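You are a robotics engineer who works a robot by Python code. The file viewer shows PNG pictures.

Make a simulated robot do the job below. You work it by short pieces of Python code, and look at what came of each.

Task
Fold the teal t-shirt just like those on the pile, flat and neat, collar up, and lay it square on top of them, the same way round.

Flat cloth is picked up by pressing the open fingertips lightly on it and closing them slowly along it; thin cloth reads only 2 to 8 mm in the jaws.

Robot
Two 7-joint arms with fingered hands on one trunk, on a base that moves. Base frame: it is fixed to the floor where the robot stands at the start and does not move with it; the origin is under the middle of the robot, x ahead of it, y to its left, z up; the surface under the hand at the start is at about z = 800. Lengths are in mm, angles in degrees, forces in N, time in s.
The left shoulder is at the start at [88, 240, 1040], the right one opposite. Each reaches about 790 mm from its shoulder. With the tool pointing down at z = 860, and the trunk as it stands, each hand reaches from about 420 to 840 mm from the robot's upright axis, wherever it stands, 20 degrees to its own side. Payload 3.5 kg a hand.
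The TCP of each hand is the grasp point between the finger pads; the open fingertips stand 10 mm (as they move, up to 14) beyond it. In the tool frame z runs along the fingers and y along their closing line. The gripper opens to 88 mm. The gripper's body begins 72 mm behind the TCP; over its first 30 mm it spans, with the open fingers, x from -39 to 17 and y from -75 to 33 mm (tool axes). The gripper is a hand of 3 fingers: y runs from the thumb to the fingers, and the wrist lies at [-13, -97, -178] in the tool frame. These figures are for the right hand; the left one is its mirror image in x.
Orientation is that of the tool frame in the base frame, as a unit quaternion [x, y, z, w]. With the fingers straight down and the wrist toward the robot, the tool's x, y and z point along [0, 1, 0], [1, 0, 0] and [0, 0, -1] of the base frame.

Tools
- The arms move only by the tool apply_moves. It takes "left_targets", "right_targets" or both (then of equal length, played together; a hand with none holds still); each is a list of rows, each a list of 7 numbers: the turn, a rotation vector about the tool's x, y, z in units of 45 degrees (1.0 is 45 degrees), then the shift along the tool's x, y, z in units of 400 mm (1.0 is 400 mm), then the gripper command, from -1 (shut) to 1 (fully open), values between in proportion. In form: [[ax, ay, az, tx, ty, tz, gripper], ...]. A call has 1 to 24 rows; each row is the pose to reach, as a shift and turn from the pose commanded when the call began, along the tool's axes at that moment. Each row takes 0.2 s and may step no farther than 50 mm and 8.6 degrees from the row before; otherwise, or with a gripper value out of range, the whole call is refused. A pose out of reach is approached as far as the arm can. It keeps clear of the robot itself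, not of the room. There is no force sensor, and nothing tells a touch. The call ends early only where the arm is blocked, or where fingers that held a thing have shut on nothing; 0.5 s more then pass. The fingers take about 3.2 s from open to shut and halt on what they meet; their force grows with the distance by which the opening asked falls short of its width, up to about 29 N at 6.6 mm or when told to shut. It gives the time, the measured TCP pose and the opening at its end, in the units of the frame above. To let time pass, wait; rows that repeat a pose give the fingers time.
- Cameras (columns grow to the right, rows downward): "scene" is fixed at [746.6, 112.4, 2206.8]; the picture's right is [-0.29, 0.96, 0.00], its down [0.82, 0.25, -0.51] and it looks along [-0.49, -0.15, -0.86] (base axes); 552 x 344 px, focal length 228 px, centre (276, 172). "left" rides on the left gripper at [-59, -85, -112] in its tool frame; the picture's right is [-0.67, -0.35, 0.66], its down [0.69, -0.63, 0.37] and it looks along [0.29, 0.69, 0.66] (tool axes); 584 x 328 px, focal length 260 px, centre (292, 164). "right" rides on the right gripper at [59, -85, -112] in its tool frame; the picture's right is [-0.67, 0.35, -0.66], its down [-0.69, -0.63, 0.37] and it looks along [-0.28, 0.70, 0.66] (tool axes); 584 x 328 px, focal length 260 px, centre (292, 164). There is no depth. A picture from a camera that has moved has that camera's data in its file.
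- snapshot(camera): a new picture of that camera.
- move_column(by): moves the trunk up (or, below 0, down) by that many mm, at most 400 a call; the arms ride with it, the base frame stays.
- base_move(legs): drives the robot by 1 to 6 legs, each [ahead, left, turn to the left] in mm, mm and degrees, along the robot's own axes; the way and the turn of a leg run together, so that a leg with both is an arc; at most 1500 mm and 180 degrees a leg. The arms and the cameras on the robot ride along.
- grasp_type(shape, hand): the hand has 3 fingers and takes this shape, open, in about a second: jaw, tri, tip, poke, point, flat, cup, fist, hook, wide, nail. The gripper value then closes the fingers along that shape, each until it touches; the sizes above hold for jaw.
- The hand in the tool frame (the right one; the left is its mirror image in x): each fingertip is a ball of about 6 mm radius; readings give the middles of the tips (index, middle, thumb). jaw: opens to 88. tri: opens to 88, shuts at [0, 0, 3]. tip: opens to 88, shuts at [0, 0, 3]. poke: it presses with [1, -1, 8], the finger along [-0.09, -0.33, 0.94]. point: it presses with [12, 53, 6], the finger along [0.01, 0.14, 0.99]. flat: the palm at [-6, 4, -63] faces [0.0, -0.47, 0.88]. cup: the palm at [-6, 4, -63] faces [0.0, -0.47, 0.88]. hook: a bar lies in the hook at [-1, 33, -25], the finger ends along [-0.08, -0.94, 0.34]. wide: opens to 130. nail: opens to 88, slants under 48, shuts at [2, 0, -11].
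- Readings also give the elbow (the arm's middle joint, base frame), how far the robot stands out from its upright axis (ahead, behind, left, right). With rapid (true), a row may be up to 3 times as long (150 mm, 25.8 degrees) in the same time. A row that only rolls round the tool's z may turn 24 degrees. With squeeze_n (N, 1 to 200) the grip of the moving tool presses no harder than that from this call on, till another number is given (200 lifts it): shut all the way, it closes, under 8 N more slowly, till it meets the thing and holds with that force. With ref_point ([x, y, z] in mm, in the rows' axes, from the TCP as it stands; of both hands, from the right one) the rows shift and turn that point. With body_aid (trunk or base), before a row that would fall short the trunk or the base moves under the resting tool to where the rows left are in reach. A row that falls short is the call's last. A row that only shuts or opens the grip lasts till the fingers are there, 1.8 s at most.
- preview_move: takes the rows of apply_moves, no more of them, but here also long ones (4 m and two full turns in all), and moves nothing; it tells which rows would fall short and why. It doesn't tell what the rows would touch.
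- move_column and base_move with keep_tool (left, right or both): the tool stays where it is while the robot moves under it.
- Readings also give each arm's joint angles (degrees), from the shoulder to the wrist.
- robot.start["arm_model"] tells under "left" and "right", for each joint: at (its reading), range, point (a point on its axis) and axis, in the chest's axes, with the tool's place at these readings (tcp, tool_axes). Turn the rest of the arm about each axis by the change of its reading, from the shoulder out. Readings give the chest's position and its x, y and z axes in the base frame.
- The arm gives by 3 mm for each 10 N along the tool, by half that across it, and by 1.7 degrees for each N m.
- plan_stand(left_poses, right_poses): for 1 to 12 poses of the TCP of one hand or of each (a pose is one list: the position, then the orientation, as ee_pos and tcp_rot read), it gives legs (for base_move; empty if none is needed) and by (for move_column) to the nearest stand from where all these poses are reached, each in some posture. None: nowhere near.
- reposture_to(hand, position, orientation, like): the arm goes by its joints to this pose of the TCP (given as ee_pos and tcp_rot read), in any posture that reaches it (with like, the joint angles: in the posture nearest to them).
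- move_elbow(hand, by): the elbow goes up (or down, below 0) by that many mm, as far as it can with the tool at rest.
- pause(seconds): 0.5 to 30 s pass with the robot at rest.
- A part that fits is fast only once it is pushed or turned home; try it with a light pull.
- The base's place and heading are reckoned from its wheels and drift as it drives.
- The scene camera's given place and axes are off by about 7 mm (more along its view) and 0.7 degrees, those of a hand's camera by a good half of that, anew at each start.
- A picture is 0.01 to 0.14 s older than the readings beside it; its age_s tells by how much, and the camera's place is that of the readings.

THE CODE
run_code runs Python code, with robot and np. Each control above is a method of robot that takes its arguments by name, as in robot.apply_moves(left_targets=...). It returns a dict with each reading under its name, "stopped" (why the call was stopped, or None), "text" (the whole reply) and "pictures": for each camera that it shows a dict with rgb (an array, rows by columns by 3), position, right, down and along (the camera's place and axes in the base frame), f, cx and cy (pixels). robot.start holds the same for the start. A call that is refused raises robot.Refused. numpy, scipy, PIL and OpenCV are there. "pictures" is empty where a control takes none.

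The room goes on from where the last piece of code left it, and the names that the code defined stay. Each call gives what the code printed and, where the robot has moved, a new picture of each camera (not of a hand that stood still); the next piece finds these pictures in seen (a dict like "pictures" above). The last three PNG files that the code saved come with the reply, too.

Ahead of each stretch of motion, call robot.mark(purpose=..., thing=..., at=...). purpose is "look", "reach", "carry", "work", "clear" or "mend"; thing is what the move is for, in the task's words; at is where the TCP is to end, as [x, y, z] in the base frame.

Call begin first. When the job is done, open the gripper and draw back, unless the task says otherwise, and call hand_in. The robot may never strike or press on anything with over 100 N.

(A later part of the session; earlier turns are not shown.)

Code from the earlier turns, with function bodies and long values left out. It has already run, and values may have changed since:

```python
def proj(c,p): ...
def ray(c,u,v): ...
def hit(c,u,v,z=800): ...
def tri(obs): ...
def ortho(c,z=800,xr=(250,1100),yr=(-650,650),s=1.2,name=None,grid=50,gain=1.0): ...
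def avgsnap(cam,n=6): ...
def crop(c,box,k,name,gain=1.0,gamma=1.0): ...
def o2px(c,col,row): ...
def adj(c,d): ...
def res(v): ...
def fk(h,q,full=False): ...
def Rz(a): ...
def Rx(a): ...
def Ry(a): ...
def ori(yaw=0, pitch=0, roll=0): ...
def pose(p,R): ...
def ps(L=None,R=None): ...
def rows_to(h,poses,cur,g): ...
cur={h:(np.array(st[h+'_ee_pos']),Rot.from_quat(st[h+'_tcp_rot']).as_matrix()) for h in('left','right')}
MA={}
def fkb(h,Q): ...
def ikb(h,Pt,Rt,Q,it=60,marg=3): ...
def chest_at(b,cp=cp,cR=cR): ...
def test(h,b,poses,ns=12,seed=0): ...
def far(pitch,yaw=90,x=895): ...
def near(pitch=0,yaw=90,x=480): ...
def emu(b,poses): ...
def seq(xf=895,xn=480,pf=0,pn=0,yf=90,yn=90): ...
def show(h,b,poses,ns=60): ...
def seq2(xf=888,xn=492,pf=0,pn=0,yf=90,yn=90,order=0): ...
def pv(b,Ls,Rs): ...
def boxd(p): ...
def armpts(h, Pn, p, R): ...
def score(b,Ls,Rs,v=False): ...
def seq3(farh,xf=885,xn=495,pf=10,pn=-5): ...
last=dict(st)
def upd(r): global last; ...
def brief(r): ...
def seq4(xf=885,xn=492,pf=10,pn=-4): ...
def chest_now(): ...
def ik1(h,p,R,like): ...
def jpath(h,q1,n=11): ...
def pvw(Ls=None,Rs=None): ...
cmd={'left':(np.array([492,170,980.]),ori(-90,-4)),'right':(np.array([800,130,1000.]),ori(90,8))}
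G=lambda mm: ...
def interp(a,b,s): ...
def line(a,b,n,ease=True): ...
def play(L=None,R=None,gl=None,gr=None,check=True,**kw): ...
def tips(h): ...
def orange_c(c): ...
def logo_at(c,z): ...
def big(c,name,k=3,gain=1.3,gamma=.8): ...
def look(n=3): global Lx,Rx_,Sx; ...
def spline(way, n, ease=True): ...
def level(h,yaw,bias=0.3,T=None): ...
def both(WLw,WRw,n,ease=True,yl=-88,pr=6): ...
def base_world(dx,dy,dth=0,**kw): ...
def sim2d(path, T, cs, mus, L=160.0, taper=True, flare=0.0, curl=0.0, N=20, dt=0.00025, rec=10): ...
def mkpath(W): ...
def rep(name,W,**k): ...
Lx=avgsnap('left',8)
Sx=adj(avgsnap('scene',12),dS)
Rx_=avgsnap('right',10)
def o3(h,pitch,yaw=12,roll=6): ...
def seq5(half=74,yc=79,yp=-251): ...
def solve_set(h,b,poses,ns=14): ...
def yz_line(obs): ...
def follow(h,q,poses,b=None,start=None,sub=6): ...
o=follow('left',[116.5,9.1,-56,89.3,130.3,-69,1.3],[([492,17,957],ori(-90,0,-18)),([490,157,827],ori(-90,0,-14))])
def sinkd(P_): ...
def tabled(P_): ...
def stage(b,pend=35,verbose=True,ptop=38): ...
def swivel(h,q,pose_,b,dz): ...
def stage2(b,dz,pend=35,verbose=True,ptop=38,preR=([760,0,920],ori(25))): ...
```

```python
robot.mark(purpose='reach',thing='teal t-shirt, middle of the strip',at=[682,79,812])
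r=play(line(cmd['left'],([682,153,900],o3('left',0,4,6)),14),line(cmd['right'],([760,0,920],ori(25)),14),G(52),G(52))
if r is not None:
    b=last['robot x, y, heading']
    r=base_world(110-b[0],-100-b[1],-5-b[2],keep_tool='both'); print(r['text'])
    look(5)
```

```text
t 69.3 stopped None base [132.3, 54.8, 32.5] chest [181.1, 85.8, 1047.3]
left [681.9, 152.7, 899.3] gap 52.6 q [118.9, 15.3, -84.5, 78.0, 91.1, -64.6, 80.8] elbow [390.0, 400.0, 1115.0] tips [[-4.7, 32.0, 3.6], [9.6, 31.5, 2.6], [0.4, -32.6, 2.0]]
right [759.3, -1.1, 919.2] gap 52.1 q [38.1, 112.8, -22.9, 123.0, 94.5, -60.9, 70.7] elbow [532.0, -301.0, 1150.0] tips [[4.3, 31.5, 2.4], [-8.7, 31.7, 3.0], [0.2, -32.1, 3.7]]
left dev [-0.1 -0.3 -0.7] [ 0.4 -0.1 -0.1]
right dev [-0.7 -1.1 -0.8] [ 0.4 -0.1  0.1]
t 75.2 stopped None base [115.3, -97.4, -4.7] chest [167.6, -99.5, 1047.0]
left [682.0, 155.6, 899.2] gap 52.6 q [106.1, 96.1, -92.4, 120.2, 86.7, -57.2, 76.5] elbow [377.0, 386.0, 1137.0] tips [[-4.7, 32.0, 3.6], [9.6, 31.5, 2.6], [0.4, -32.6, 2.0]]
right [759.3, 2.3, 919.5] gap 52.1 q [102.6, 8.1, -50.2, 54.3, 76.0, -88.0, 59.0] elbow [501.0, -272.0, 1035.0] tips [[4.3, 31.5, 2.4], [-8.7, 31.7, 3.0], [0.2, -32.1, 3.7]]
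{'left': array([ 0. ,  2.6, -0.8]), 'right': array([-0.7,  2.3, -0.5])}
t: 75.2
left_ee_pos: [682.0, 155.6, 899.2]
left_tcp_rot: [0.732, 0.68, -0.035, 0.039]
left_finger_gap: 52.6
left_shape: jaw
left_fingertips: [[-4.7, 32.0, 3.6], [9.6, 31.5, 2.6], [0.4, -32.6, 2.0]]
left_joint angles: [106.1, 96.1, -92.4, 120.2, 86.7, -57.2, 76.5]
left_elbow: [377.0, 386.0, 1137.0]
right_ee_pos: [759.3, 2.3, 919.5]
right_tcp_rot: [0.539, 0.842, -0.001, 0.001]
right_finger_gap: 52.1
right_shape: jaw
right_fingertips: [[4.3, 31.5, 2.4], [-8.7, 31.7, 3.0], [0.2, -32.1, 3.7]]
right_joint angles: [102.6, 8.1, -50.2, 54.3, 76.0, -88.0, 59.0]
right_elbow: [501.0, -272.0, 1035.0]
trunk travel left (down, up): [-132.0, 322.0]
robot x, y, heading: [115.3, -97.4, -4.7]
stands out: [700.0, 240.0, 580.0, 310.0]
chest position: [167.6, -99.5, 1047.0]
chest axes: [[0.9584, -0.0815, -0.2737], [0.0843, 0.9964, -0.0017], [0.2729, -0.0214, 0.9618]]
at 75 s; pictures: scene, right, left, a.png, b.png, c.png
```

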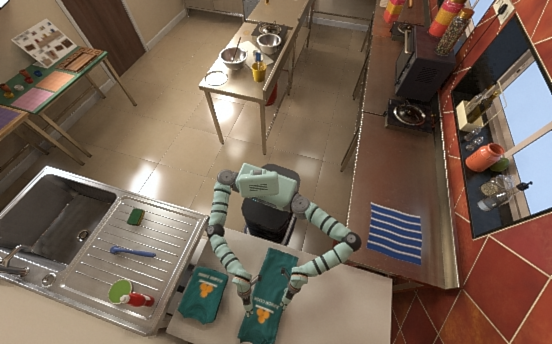

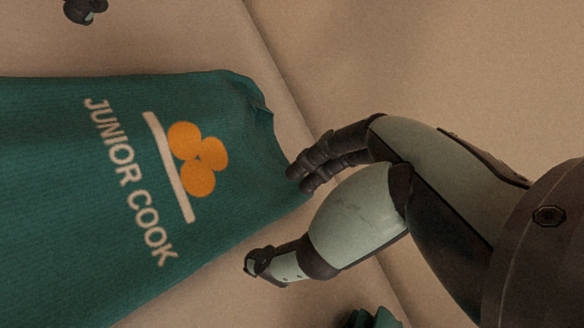

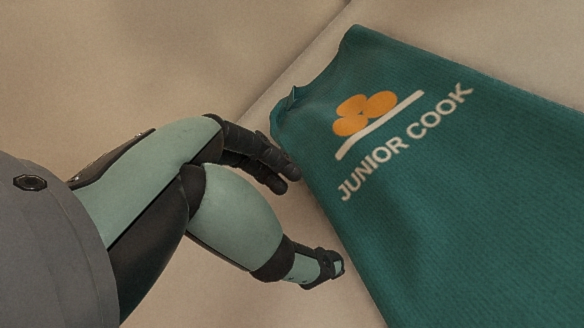

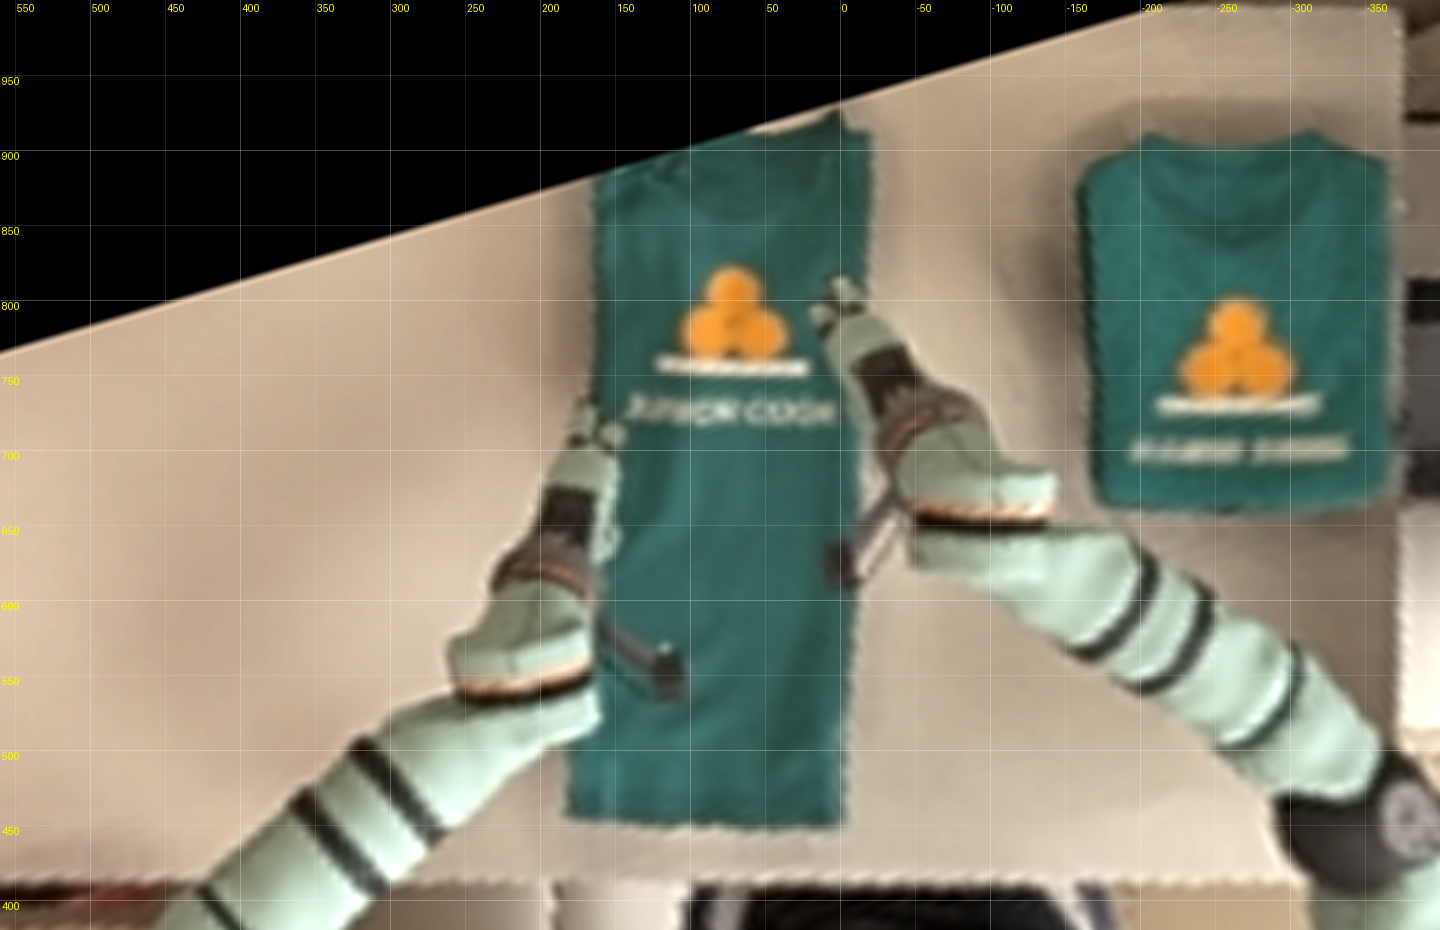

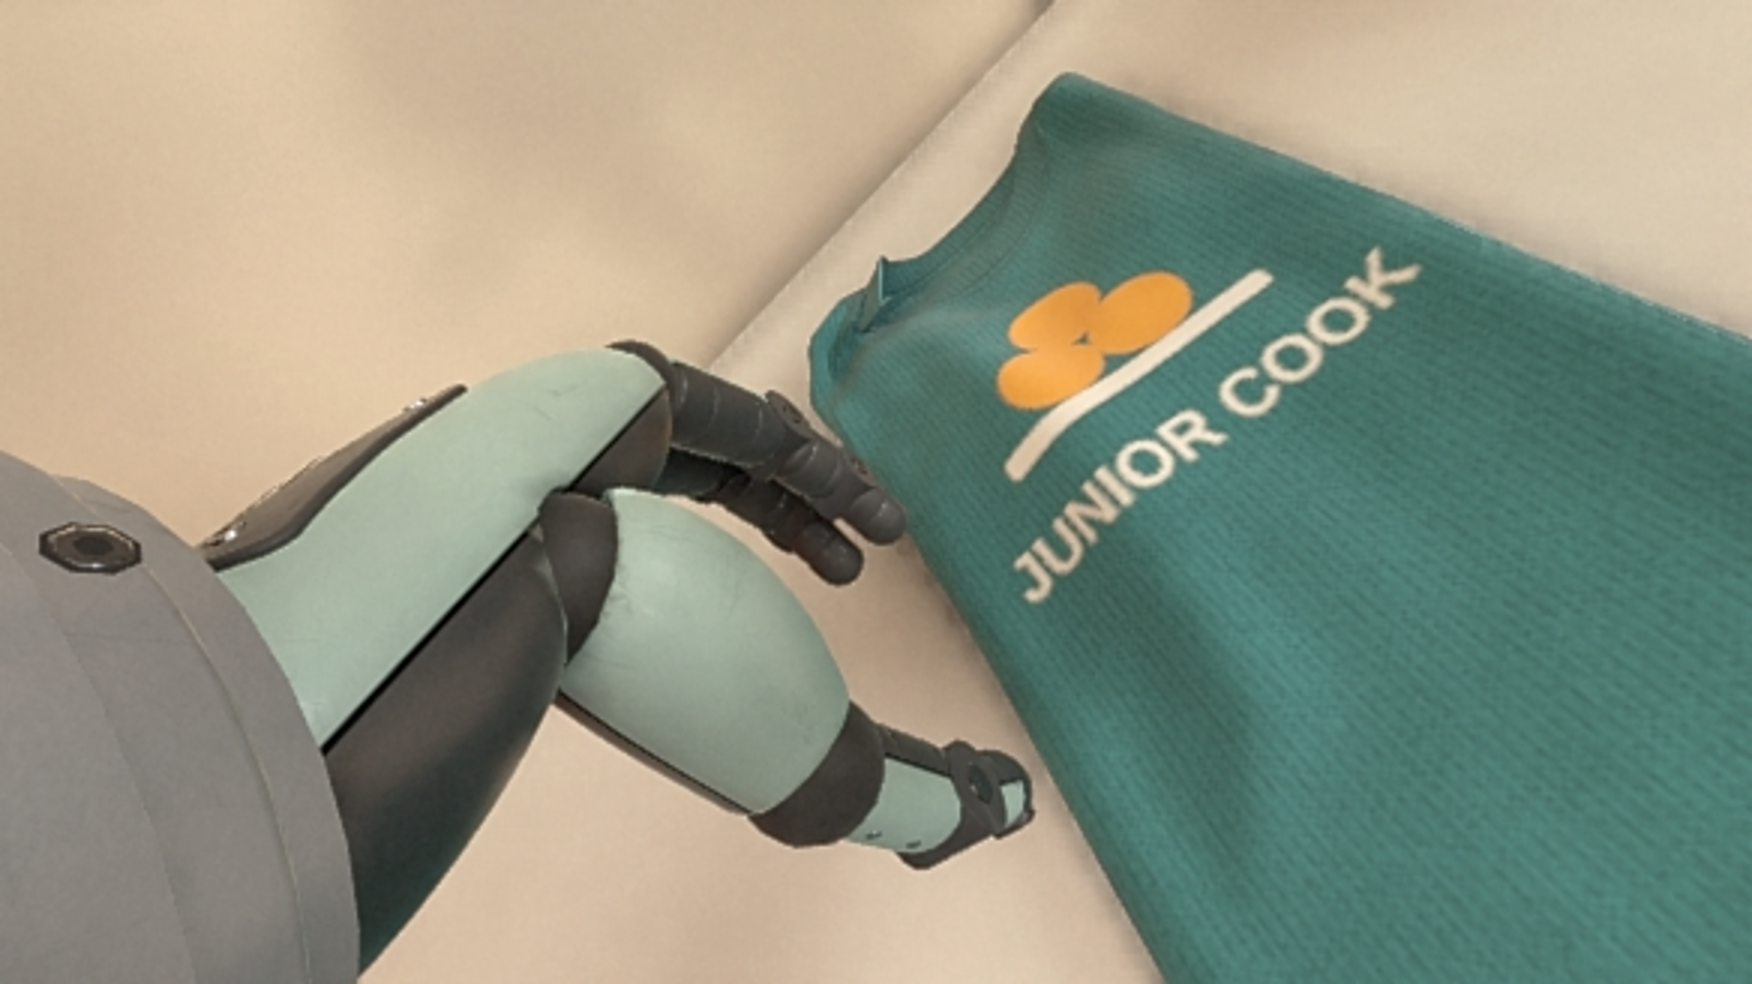

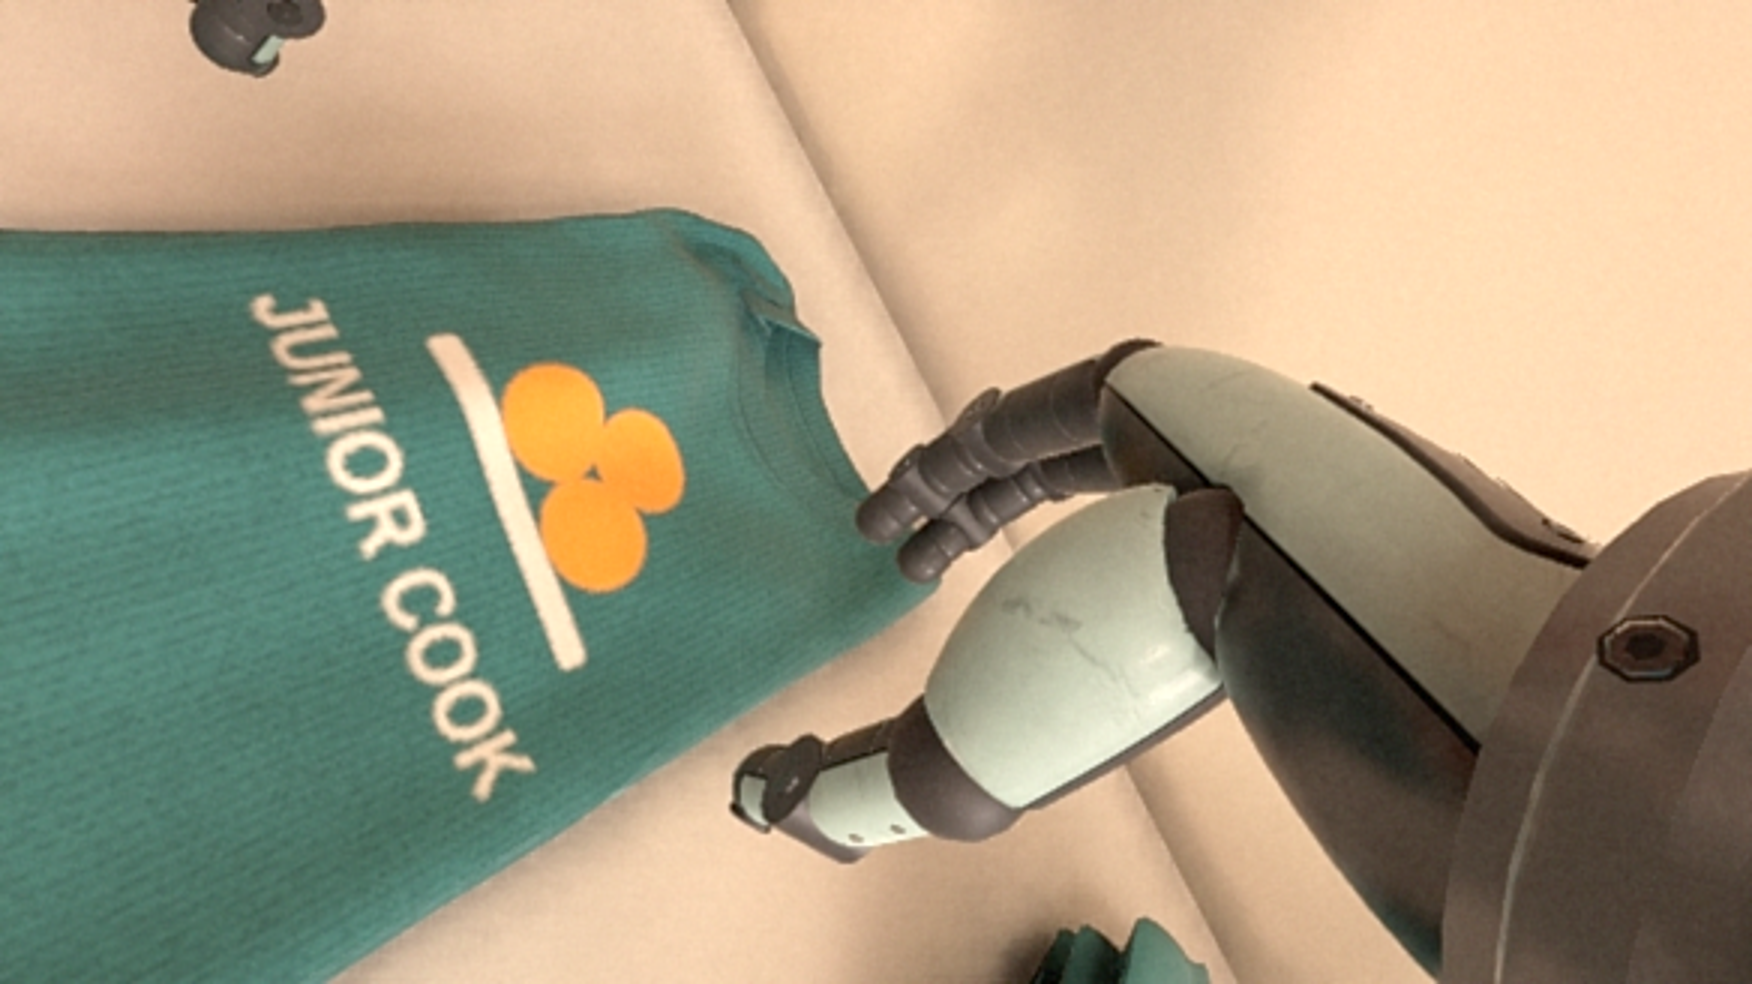

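```python
pts={'barL':((1012,472),(440,341)),'barR':((1268,273),(571,665)),'hole':((1083,341),(594,472)),'K':((1420,268),(486,800)),'Jbot':((1030,603),(252,305)),'collarL':((883,258),(820,343))}
for k,(a,b_) in pts.items():
    p,e=tri([(Lx,a[0]/3,a[1]/3),(Rx_,b_[0]/3,b_[1]/3)]); print(k,p.round(1),np.round(e,1),'as scene would show on z803',hit(Sx,*proj(Sx,p)[0],803).round(1))
ortho(Lx,z=810,xr=(560,960),yr=(-60,220),s=3,name='b.png',gain=1.4)
ortho(Rx_,z=810,xr=(560,960),yr=(-60,220),s=3,name='c.png',gain=1.7)
ortho(Sx,z=810,xr=(560,960),yr=(-60,220),s=3,name='a.png',gain=1.5)
```

```text
barL [759.7 120.1 822.5] [0.8 0.8] as scene would show on z803 [759.8 120.2 803. ]
barR [755.9  22.3 812.7] [1. 1.] as scene would show on z803 [755.9  21.7 803. ]
hole [787.7  72.5 815.4] [1.6 1.6] as scene would show on z803 [788.   72.1 803. ]
K [722.6   1.9 810.8] [0.9 0.9] as scene would show on z803 [722.4   1.3 803. ]
Jbot [725.7 143.2 810.8] [0.1 0.1] as scene would show on z803 [725.5 143.4 803. ]
collarL [909.7  96.7 819.2] [1.3 1.3] as scene would show on z803 [911.5  96.4 803. ]
at 75 s; pictures: b.png, c.png, a.png
```

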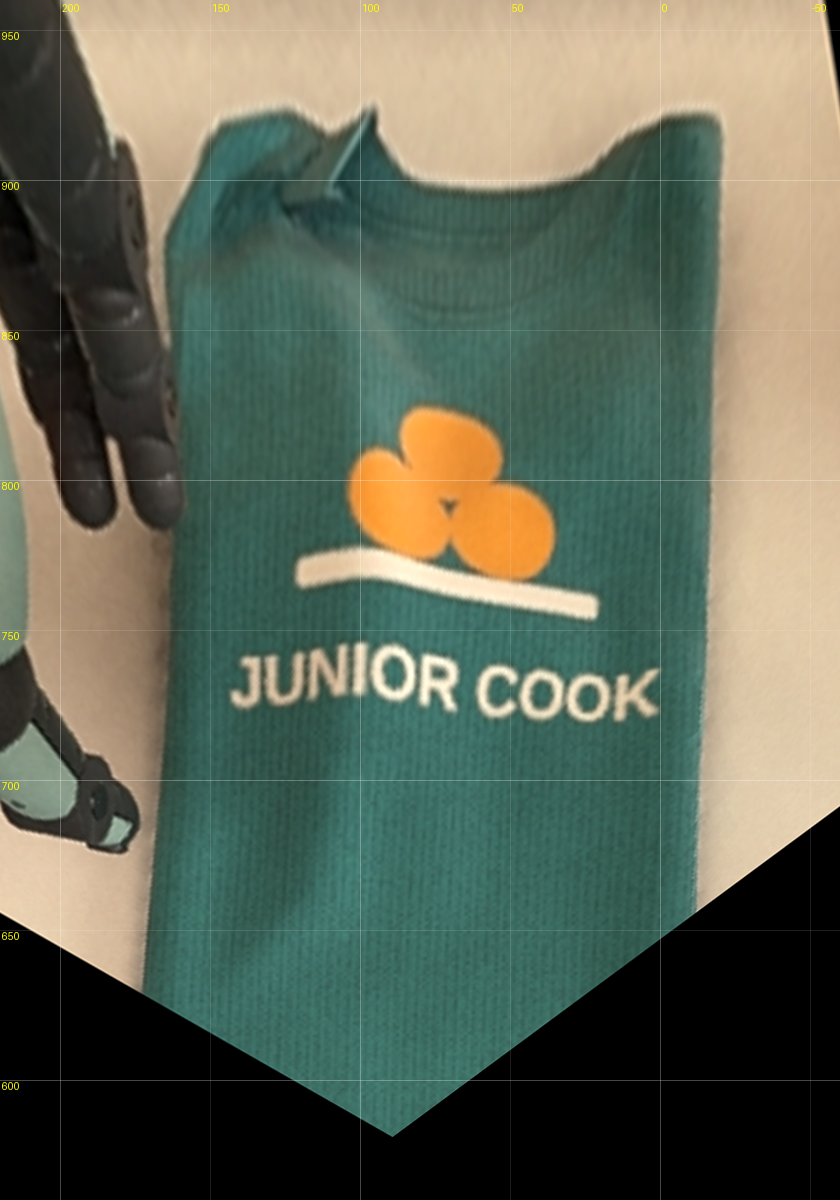

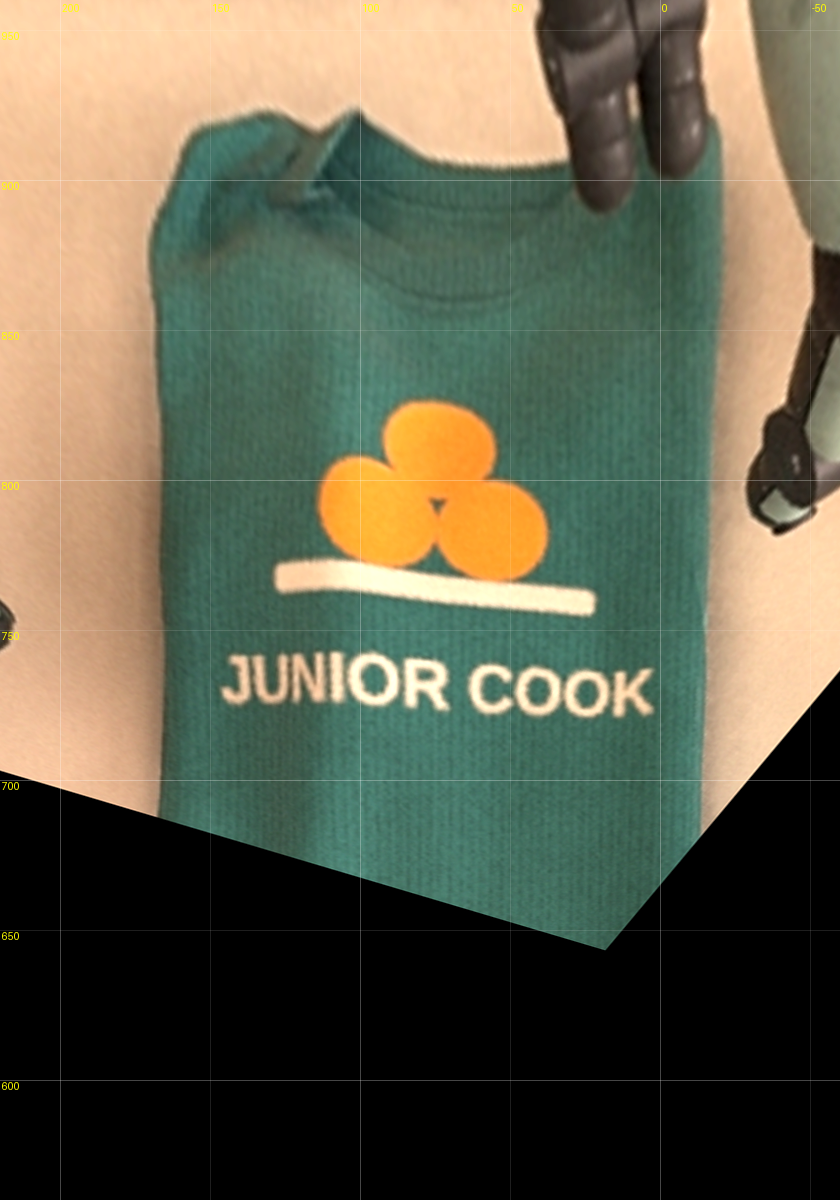

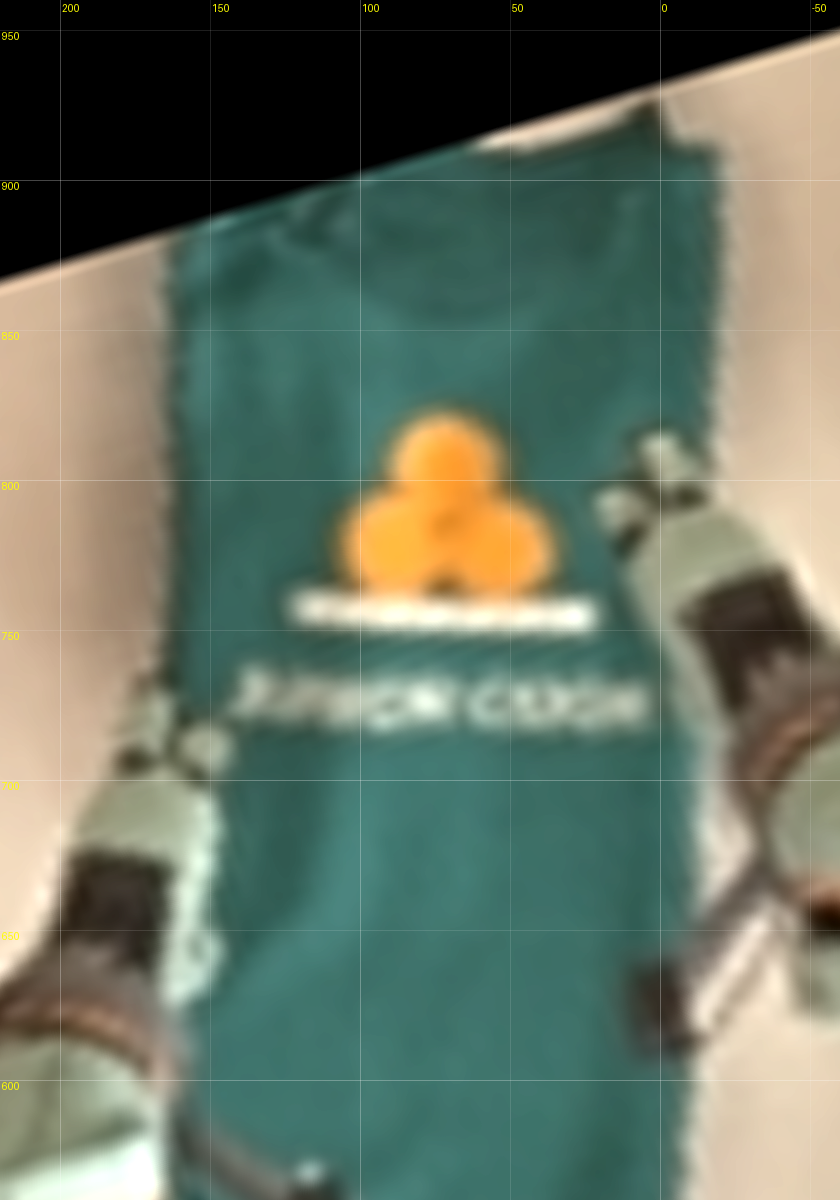

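```python
def o4(h,pitch=0,dyaw=0,roll=5,yaw=2): return Rz(dyaw)@o3(h,pitch,yaw,roll)
B=tuple(last['robot x, y, heading'])
tg=([681,6,862],o4('right',0,-2.3))
q=follow('right',last['right_joint angles'],[tg])[-1][0]; print(q.round())
q=swivel('right',q,tg,B,75); print(q.round()); jpath('right',q,5)
robot.mark(purpose='reach',thing='teal t-shirt, middle of the strip',at=[681,6,812])
r=upd(robot.reposture_to(hand='right',position=tg[0],orientation=pose([0,0,0],tg[1])[3:],like=[float(x) for x in q])); brief(r)
cmd['right']=(np.array(tg[0],float),tg[1]); cmd['left']=(cur['left'][0].copy(),cur['left'][1].copy())
r=play(line(cmd['left'],([685,150,835],o4('left',0,-2.3)),4),line(cmd['right'],([681,6,835],o4('right',0,-2.3)),4))
print(tips('left'),tips('right'))
def fullway(pend=35,ptop=38):
    way=[(683,78,811,0),(760,70,960,15),(850,0,1095,28),(932,-251,1095,ptop),(932,-251,1068,ptop),(800,-251,960,(ptop+pend)/2),(672,-251,884,pend)]
    return [([x,y+72,z],o4('left',p)) for x,y,z,p in way],[([x,y-72,z],o4('right',p)) for x,y,z,p in way]
print(pvw(*fullway()))
def check(h,Ps):
    c,Rc=chest_now()
    for (p,R),(q,e,Pn) in zip(Ps,follow(h,last[h+'_joint angles'],Ps)):
        A,r=armpts(h,Pn,np.array(p),R); print(h,np.round(p),q.round(),'e',e.round(),'elbow',Pn[3].round(),'sink',(sinkd(A)-r).min().round(),'table',(tabled(A[:11])-r[:11]).min().round())
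check('right',fullway()[1]); check('left',fullway()[0])
```

```text
[  93.    9.  -58.   78.   71. -109.  111.]
[108.  15. -79.  78.  83. -91. 116.]
  tcp [756.   1. 923.] wrist [ 673.  -51. 1100.] elbow [ 502. -272. 1034.]
  tcp [738.  13. 918.] wrist [ 649.  -35. 1094.] elbow [ 504. -277. 1041.]
  tcp [718.  19. 904.] wrist [ 626.  -24. 1080.] elbow [ 505. -283. 1048.]
  tcp [699.  17. 884.] wrist [ 603.  -18. 1060.] elbow [ 506. -289. 1054.]
  tcp [679.   8. 859.] wrist [ 582.  -19. 1035.] elbow [ 507. -295. 1061.]
t 77.2 stopped None base [115.3, -97.3, -4.7] chest [166.9, -99.3, 1047.9]
left [681.8, 155.8, 899.4] gap 52.6 q [105.9, 96.0, -92.5, 120.2, 86.5, -57.1, 76.5] elbow [377.0, 386.0, 1138.0] tips [[-4.7, 32.0, 3.6], [9.6, 31.5, 2.6], [0.4, -32.6, 2.0]]
right [681.5, 6.1, 862.4] gap 52.1 q [107.8, 15.9, -77.9, 79.6, 82.1, -92.3, 116.3] elbow [506.0, -301.0, 1061.0] tips [[4.3, 31.5, 2.4], [-8.7, 31.7, 3.0], [0.2, -32.1, 3.7]]
t 79.1 stopped None base [115.3, -97.3, -4.7] chest [167.1, -99.3, 1047.9]
left [684.8, 148.1, 834.9] gap 52.6 q [97.7, 90.5, -93.9, 119.1, 72.5, -52.4, 84.3] elbow [401.0, 378.0, 1116.0] tips [[-4.7, 32.0, 3.6], [9.6, 31.5, 2.6], [0.4, -32.6, 2.0]]
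right [681.2, 5.9, 835.0] gap 52.1 q [105.2, 14.8, -79.4, 79.0, 78.5, -90.2, 116.7] elbow [506.0, -300.0, 1045.0] tips [[4.3, 31.5, 2.4], [-8.7, 31.7, 3.0], [0.2, -32.1, 3.7]]
left dev [-0.2 -1.9 -0.1] [-0.1  0.2 -0. ]
right dev [ 0.2 -0.1  0. ] [ 0.1 -0.1  0.1]
[[716.33 140.71 831.7 ]
 [716.91 155.04 831.43]
 [652.31 150.77 832.9 ]] [[712.73  10.26 833.12]
 [712.88  -2.64 831.37]
 [649.12   6.57 831.2 ]]
['every row is in reach']
right [683   6 811] [102.  14. -81.  77.  75. -86. 112.] e 0.0 elbow [ 506. -298. 1027.] sink 114.0 table 139.0
right [760  -2 960] [114.  17. -75.  69.  72. -84. 103.] e 0.0 elbow [ 504. -296. 1096.] sink 150.0 table 233.0
right [ 850  -72 1095] [120.  23. -70.  54.  68. -70.  82.] e 0.0 elbow [ 497. -314. 1142.] sink 168.0 table 256.0
right [ 932 -323 1095] [109.  46. -69.  52.  66. -39.  50.] e 0.0 elbow [ 483. -448. 1114.] sink 144.0 table 243.0
right [ 932 -323 1068] [106.  47. -70.  54.  61. -37.  55.] e 0.0 elbow [ 483. -455. 1100.] sink 138.0 table 236.0
right [ 800 -323  960] [ 86.  66. -64. 103.  36. -55.  93.] e 0.0 elbow [ 415. -558. 1046.] sink 93.0 table 196.0
right [ 672 -323  884] [ 68.  75. -63. 130.  24. -71. 111.] e 0.0 elbow [ 353. -602. 1016.] sink 36.0 table 125.0
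left [683 150 811] [ 94.  88. -95. 118.  66. -52.  91.] e 0.0 elbow [ 411.  376. 1104.] sink 475.0 table 139.0
left [760 142 960] [107.  89. -88. 111.  74. -56.  83.] e 0.0 elbow [ 411.  367. 1137.] sink 489.0 table 256.0
left [ 850   72 1095] [117.  71. -83.  89.  74. -60.  79.] e 0.0 elbow [ 473.  296. 1165.] sink 469.0 table 257.0
left [ 932 -179 1095] [121.  17. -84.  29.  60. -51.  78.] e 0.0 elbow [ 523.   25. 1130.] sink 264.0 table 244.0
left [ 932 -179 1068] [119.  18. -85.  34.  56. -51.  84.] e 0.0 elbow [ 528.   36. 1120.] sink 243.0 table 241.0
left [ 800 -179  960] [111.  34. -89.  88.  49. -86. 127.] e 0.0 elbow [ 545.  125. 1101.] sink 174.0 table 196.0
left [ 672 -179  884] [ 103.   31.  -90.  112.   55. -119.  152.] e 0.0 elbow [ 549.  123. 1052.] sink 148.0 table 125.0
at 79 s; pictures: scene, right, left
```

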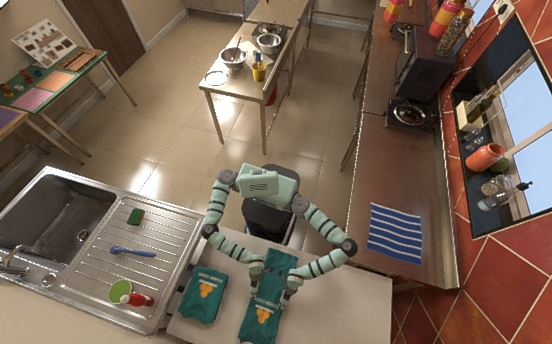

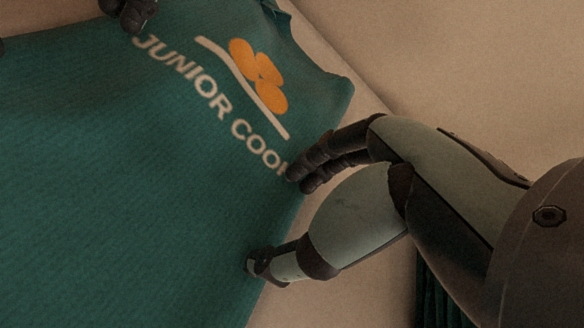

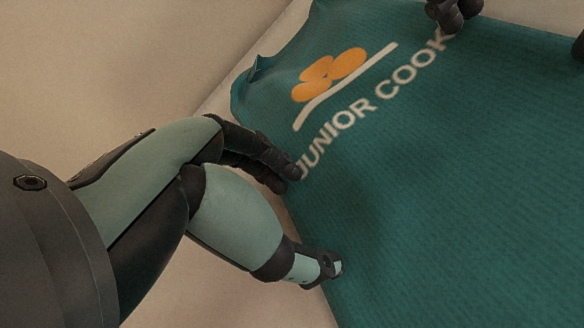

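```python
cmd['left']=(cmd['left'][0]+[-.2,-1.9,0],cmd['left'][1])
r=play(line(cmd['left'],([685,150,811.2],o4('left',1.5,-2.3)),3),line(cmd['right'],([681,6,811.2],o4('right',0.2,-2.3)),3))
print(tips('left'),tips('right'))
```

```text
t 80.1 stopped None base [115.3, -97.3, -4.7] chest [166.0, -99.6, 1048.1]
left [685.0, 148.8, 813.1] gap 52.4 q [93.5, 89.3, -93.8, 119.0, 64.2, -49.8, 88.6] elbow [405.0, 379.0, 1105.0] tips [[-4.7, 32.0, 3.6], [9.6, 31.5, 2.6], [0.4, -32.6, 2.0]]
right [680.5, 5.8, 813.5] gap 51.5 q [103.0, 13.8, -80.7, 78.1, 75.5, -88.5, 116.8] elbow [505.0, -298.0, 1031.0] tips [[4.3, 31.5, 2.4], [-8.7, 31.7, 3.0], [0.2, -32.1, 3.7]]
left dev [ 0.  -1.2  1.9] [-0.3  0.1  0.1]
right dev [-0.5 -0.2  2.3] [ 0.1 -0.   0. ]
[[716.62 141.44 810.82]
 [717.18 155.77 810.5 ]
 [652.57 151.42 810.18]] [[712.03  10.15 811.71]
 [712.19  -2.74 809.96]
 [648.43   6.47 809.61]]
at 80 s; pictures: scene, right, left
```

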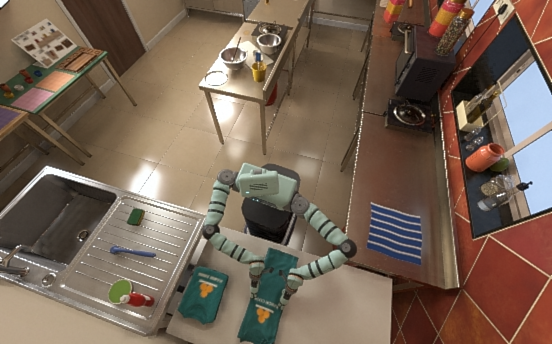

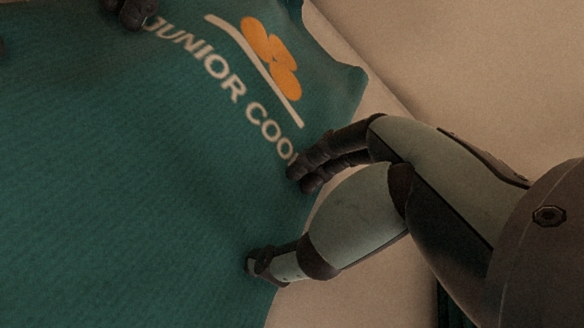

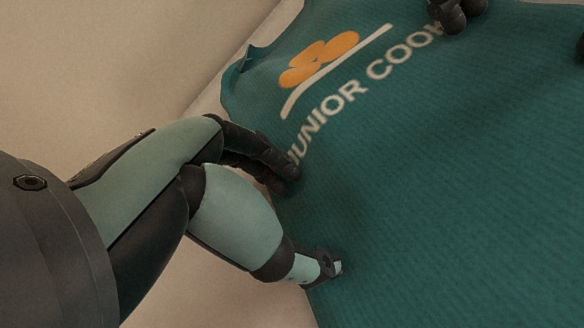

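```python
robot.mark(purpose='work',thing='teal t-shirt, pinch the cross fold',at=[681,6,810])
gs=list(np.linspace(G(52),-1,7)[1:])
a=(cmd['left'][0]-[0,0,1.2],cmd['left'][1]); b=(cmd['right'][0]-[0,0,1.0],cmd['right'][1])
r=play([a]*6,[b]*6,gs,gs)
print(tips('left'),tips('right'))
look()
```

```text
t 82.0 stopped None base [115.3, -97.4, -4.7] chest [165.6, -99.8, 1048.1]
left [684.4, 149.1, 811.9] gap 10.6 q [93.2, 89.4, -93.7, 119.1, 63.6, -49.6, 88.9] elbow [405.0, 379.0, 1104.0] tips [[-6.3, 12.7, 3.5], [9.3, 9.3, 2.1], [-3.9, -2.4, -0.4]]
right [681.3, 5.5, 812.6] gap 11.0 q [102.9, 13.7, -80.7, 77.9, 75.2, -88.2, 116.6] elbow [505.0, -298.0, 1030.0] tips [[3.9, 11.1, 3.6], [-8.9, 10.2, 2.3], [2.0, -2.5, -1.5]]
left dev [-0.6 -0.9  1.9] [-0.3 -0.  -0. ]
right dev [ 0.3 -0.5  2.4] [ 0.2 -0.1  0. ]
[[696.65 141.57 809.37]
 [694.44 157.44 809.25]
 [681.7  145.44 812.58]] [[692.45   9.66 809.46]
 [691.49  -3.2  809.59]
 [678.79   7.37 814.25]]
at 82 s; pictures: scene, right, left, a.png, b.png, c.png
```

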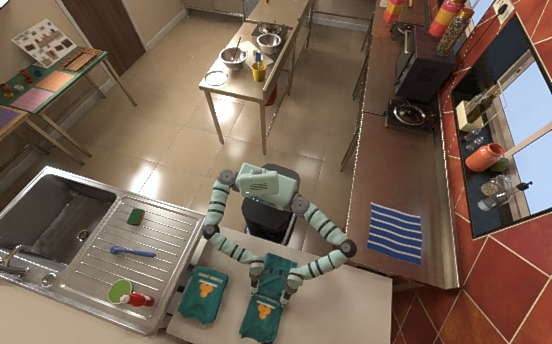

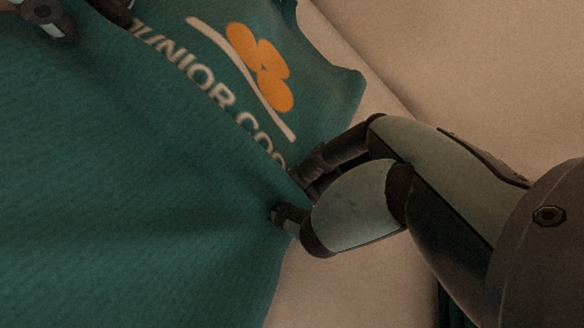

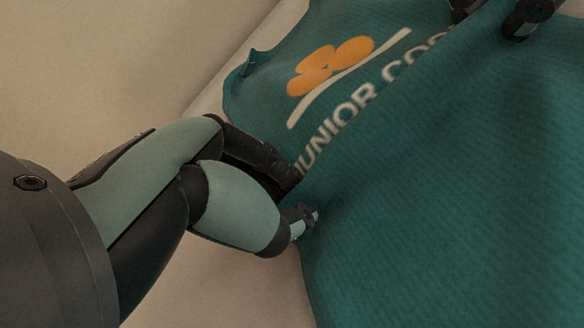

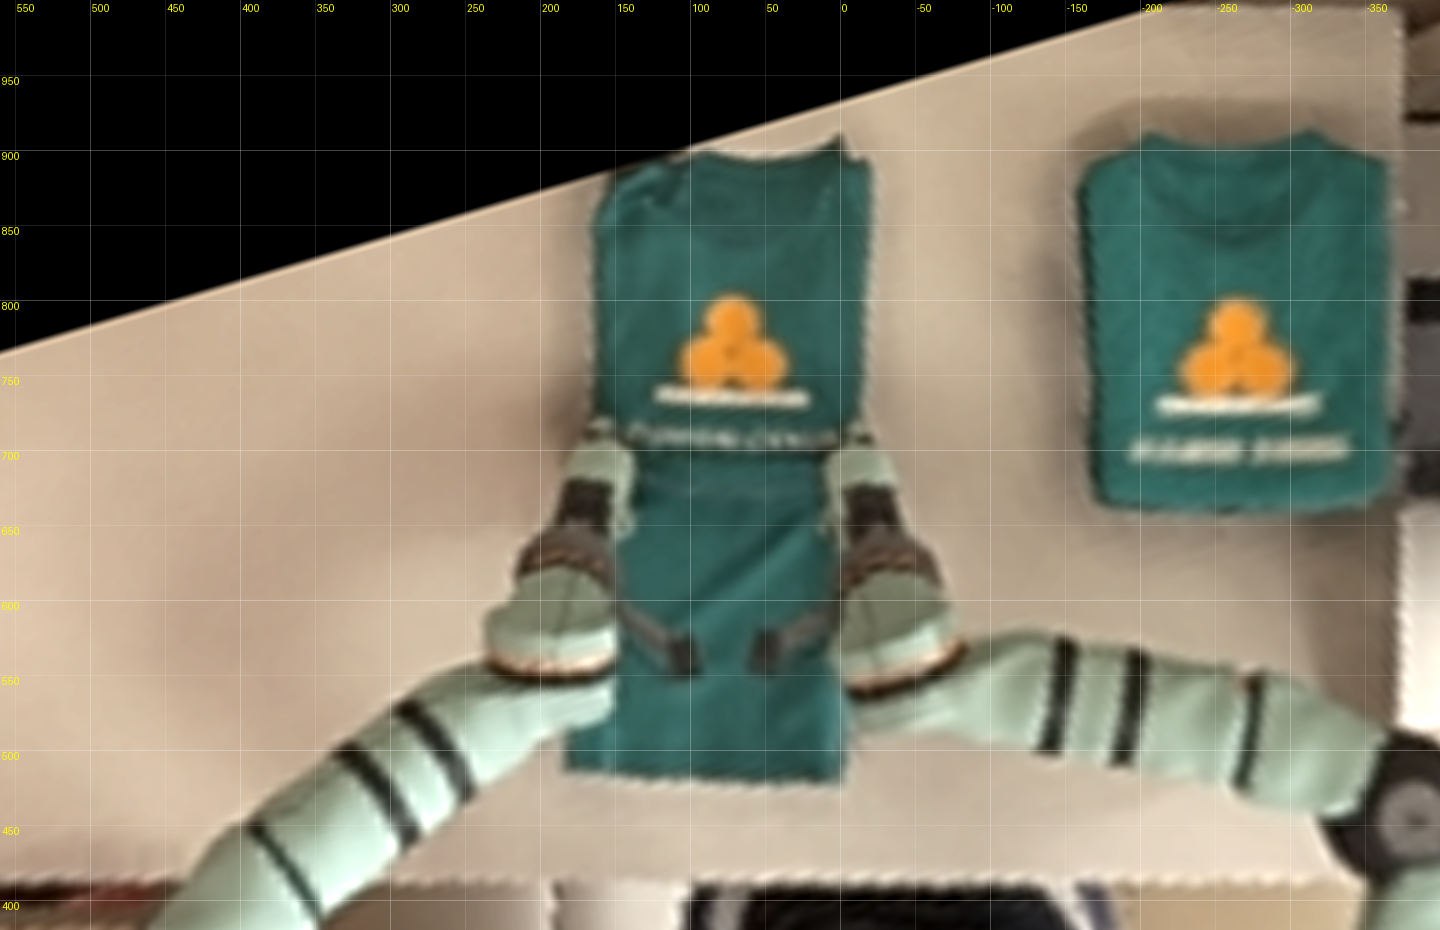

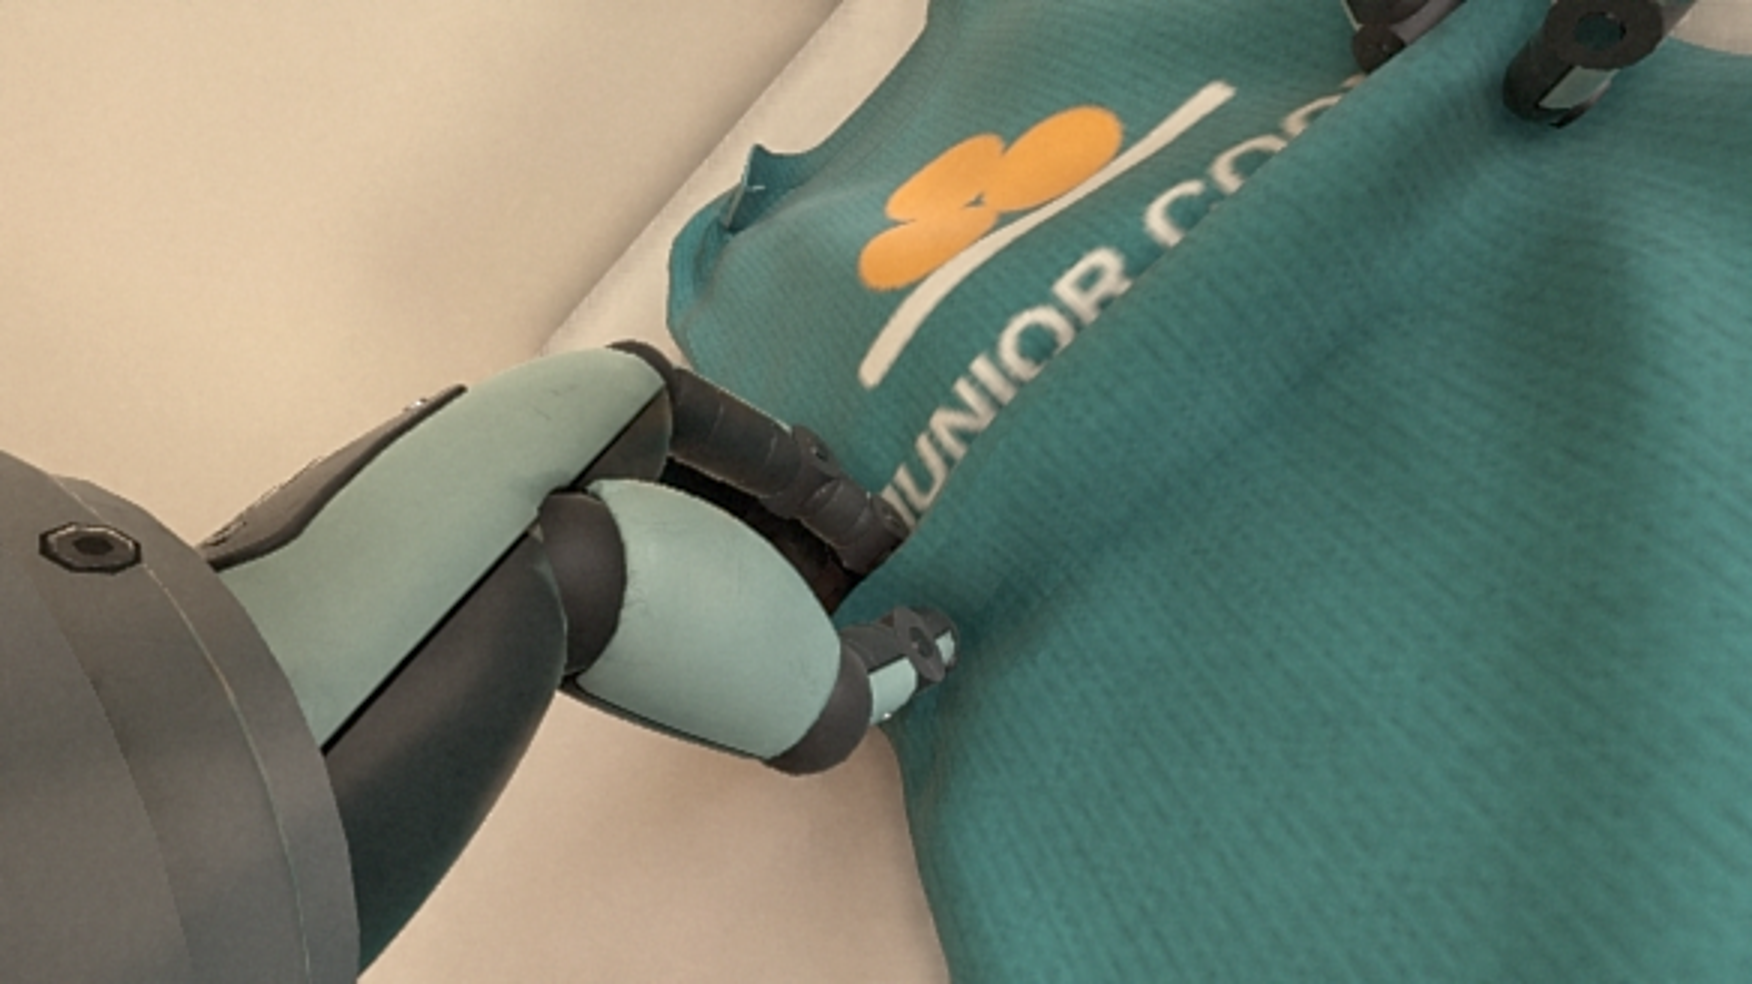

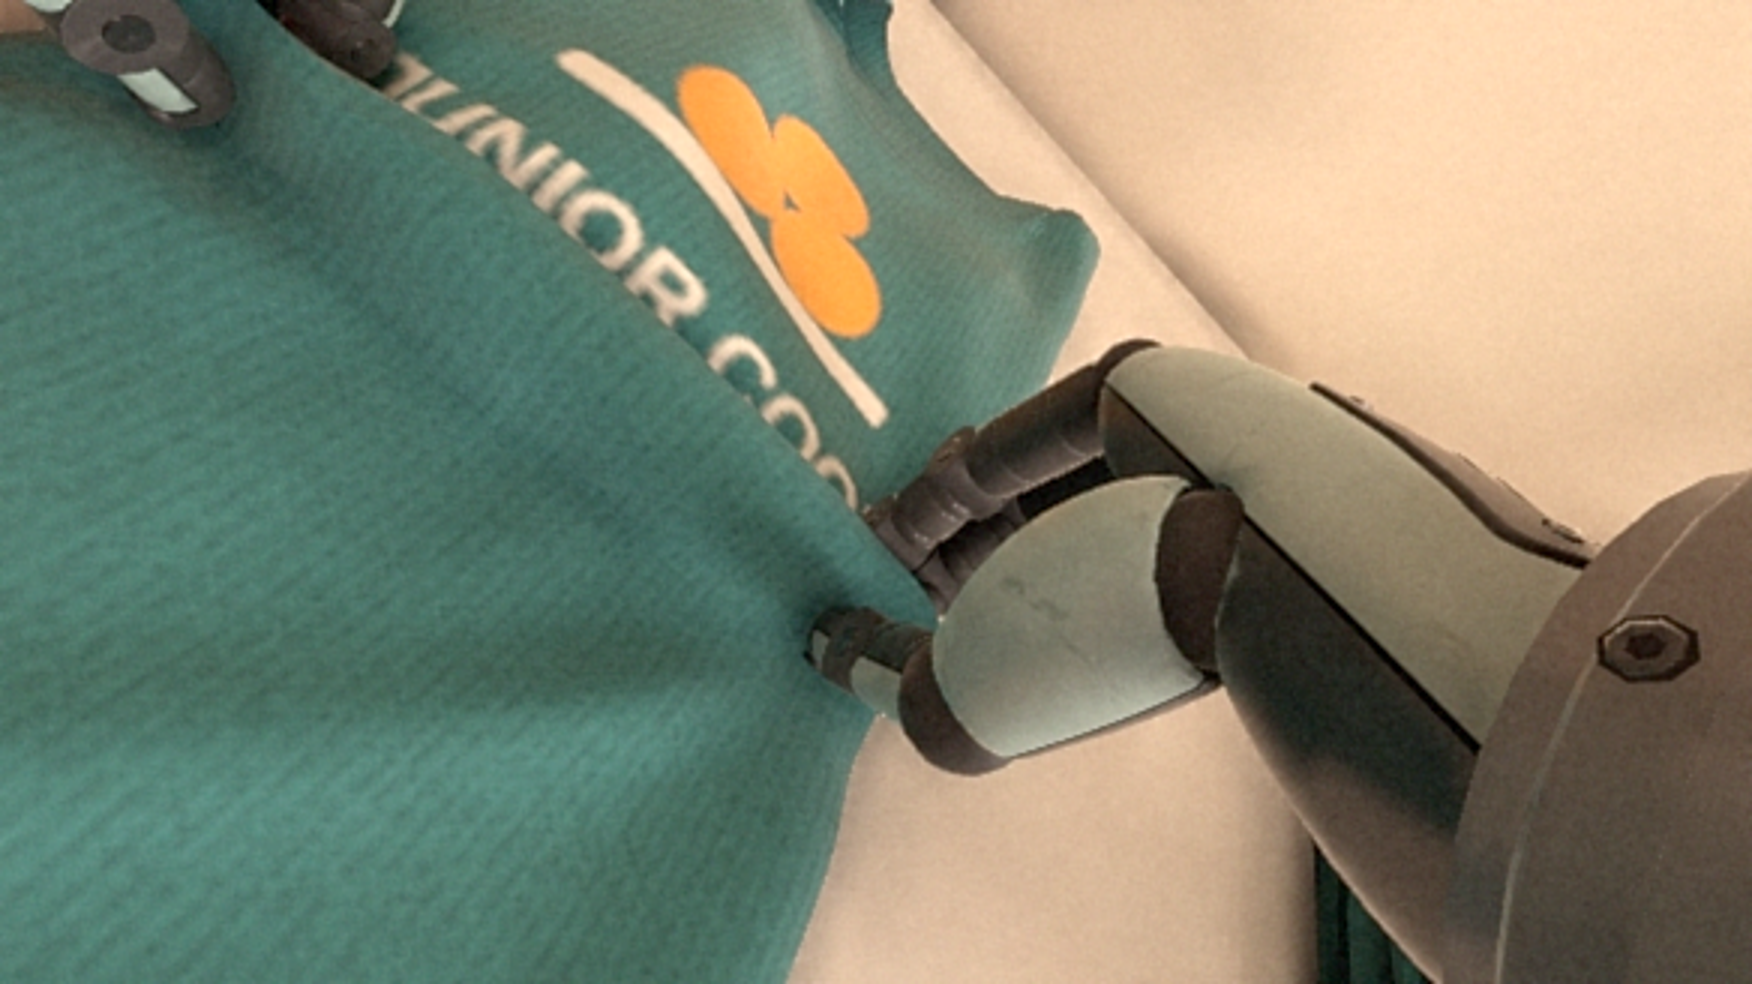

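```python
def pair(W,half=72,roll=5):
    Ls=[];Rs=[]
    for x,y,z,dy,p in W:
        o=Rz(dy)@[0,half,0]; Ls.append((np.array([x,y,z])+o,o4('left',p,dy,roll))); Rs.append((np.array([x,y,z])-o,o4('right',p,dy,roll)))
    return Ls,Rs
W=spline([(683,78,810,-1.6,1),(692,78,860,-1.6,3),(745,76,970,-1,11),(805,68,1065,0,19),(835,40,1125,0,24)],18)
robot.mark(purpose='carry',thing='teal t-shirt',at=[835,40,1125])
r=play(*pair(W))
look()
```

```text
t 86.7 stopped None base [115.3, -97.3, -4.7] chest [168.2, -99.6, 1046.6]
left [835.2, 111.3, 1124.8] gap 5.4 q [121.2, 76.7, -81.9, 87.3, 87.7, -63.6, 68.3] elbow [450.0, 314.0, 1178.0] tips [[-4.5, 10.4, 3.1], [8.0, 8.4, 3.3], [-3.0, -2.9, -0.8]]
right [835.2, -33.0, 1125.0] gap 5.3 q [126.4, 14.3, -65.0, 41.6, 74.2, -76.2, 75.7] elbow [482.0, -264.0, 1160.0] tips [[4.8, 12.3, 4.6], [-10.3, 8.4, 1.8], [3.0, -2.6, 0.0]]
left dev [ 0.2 -0.7 -0.2] [-0.2 -0.3 -0.3]
right dev [ 0.2 -1.   0. ] [-0.   0.1  0.1]
at 88 s; pictures: scene, right, left, a.png, b.png, c.png
```

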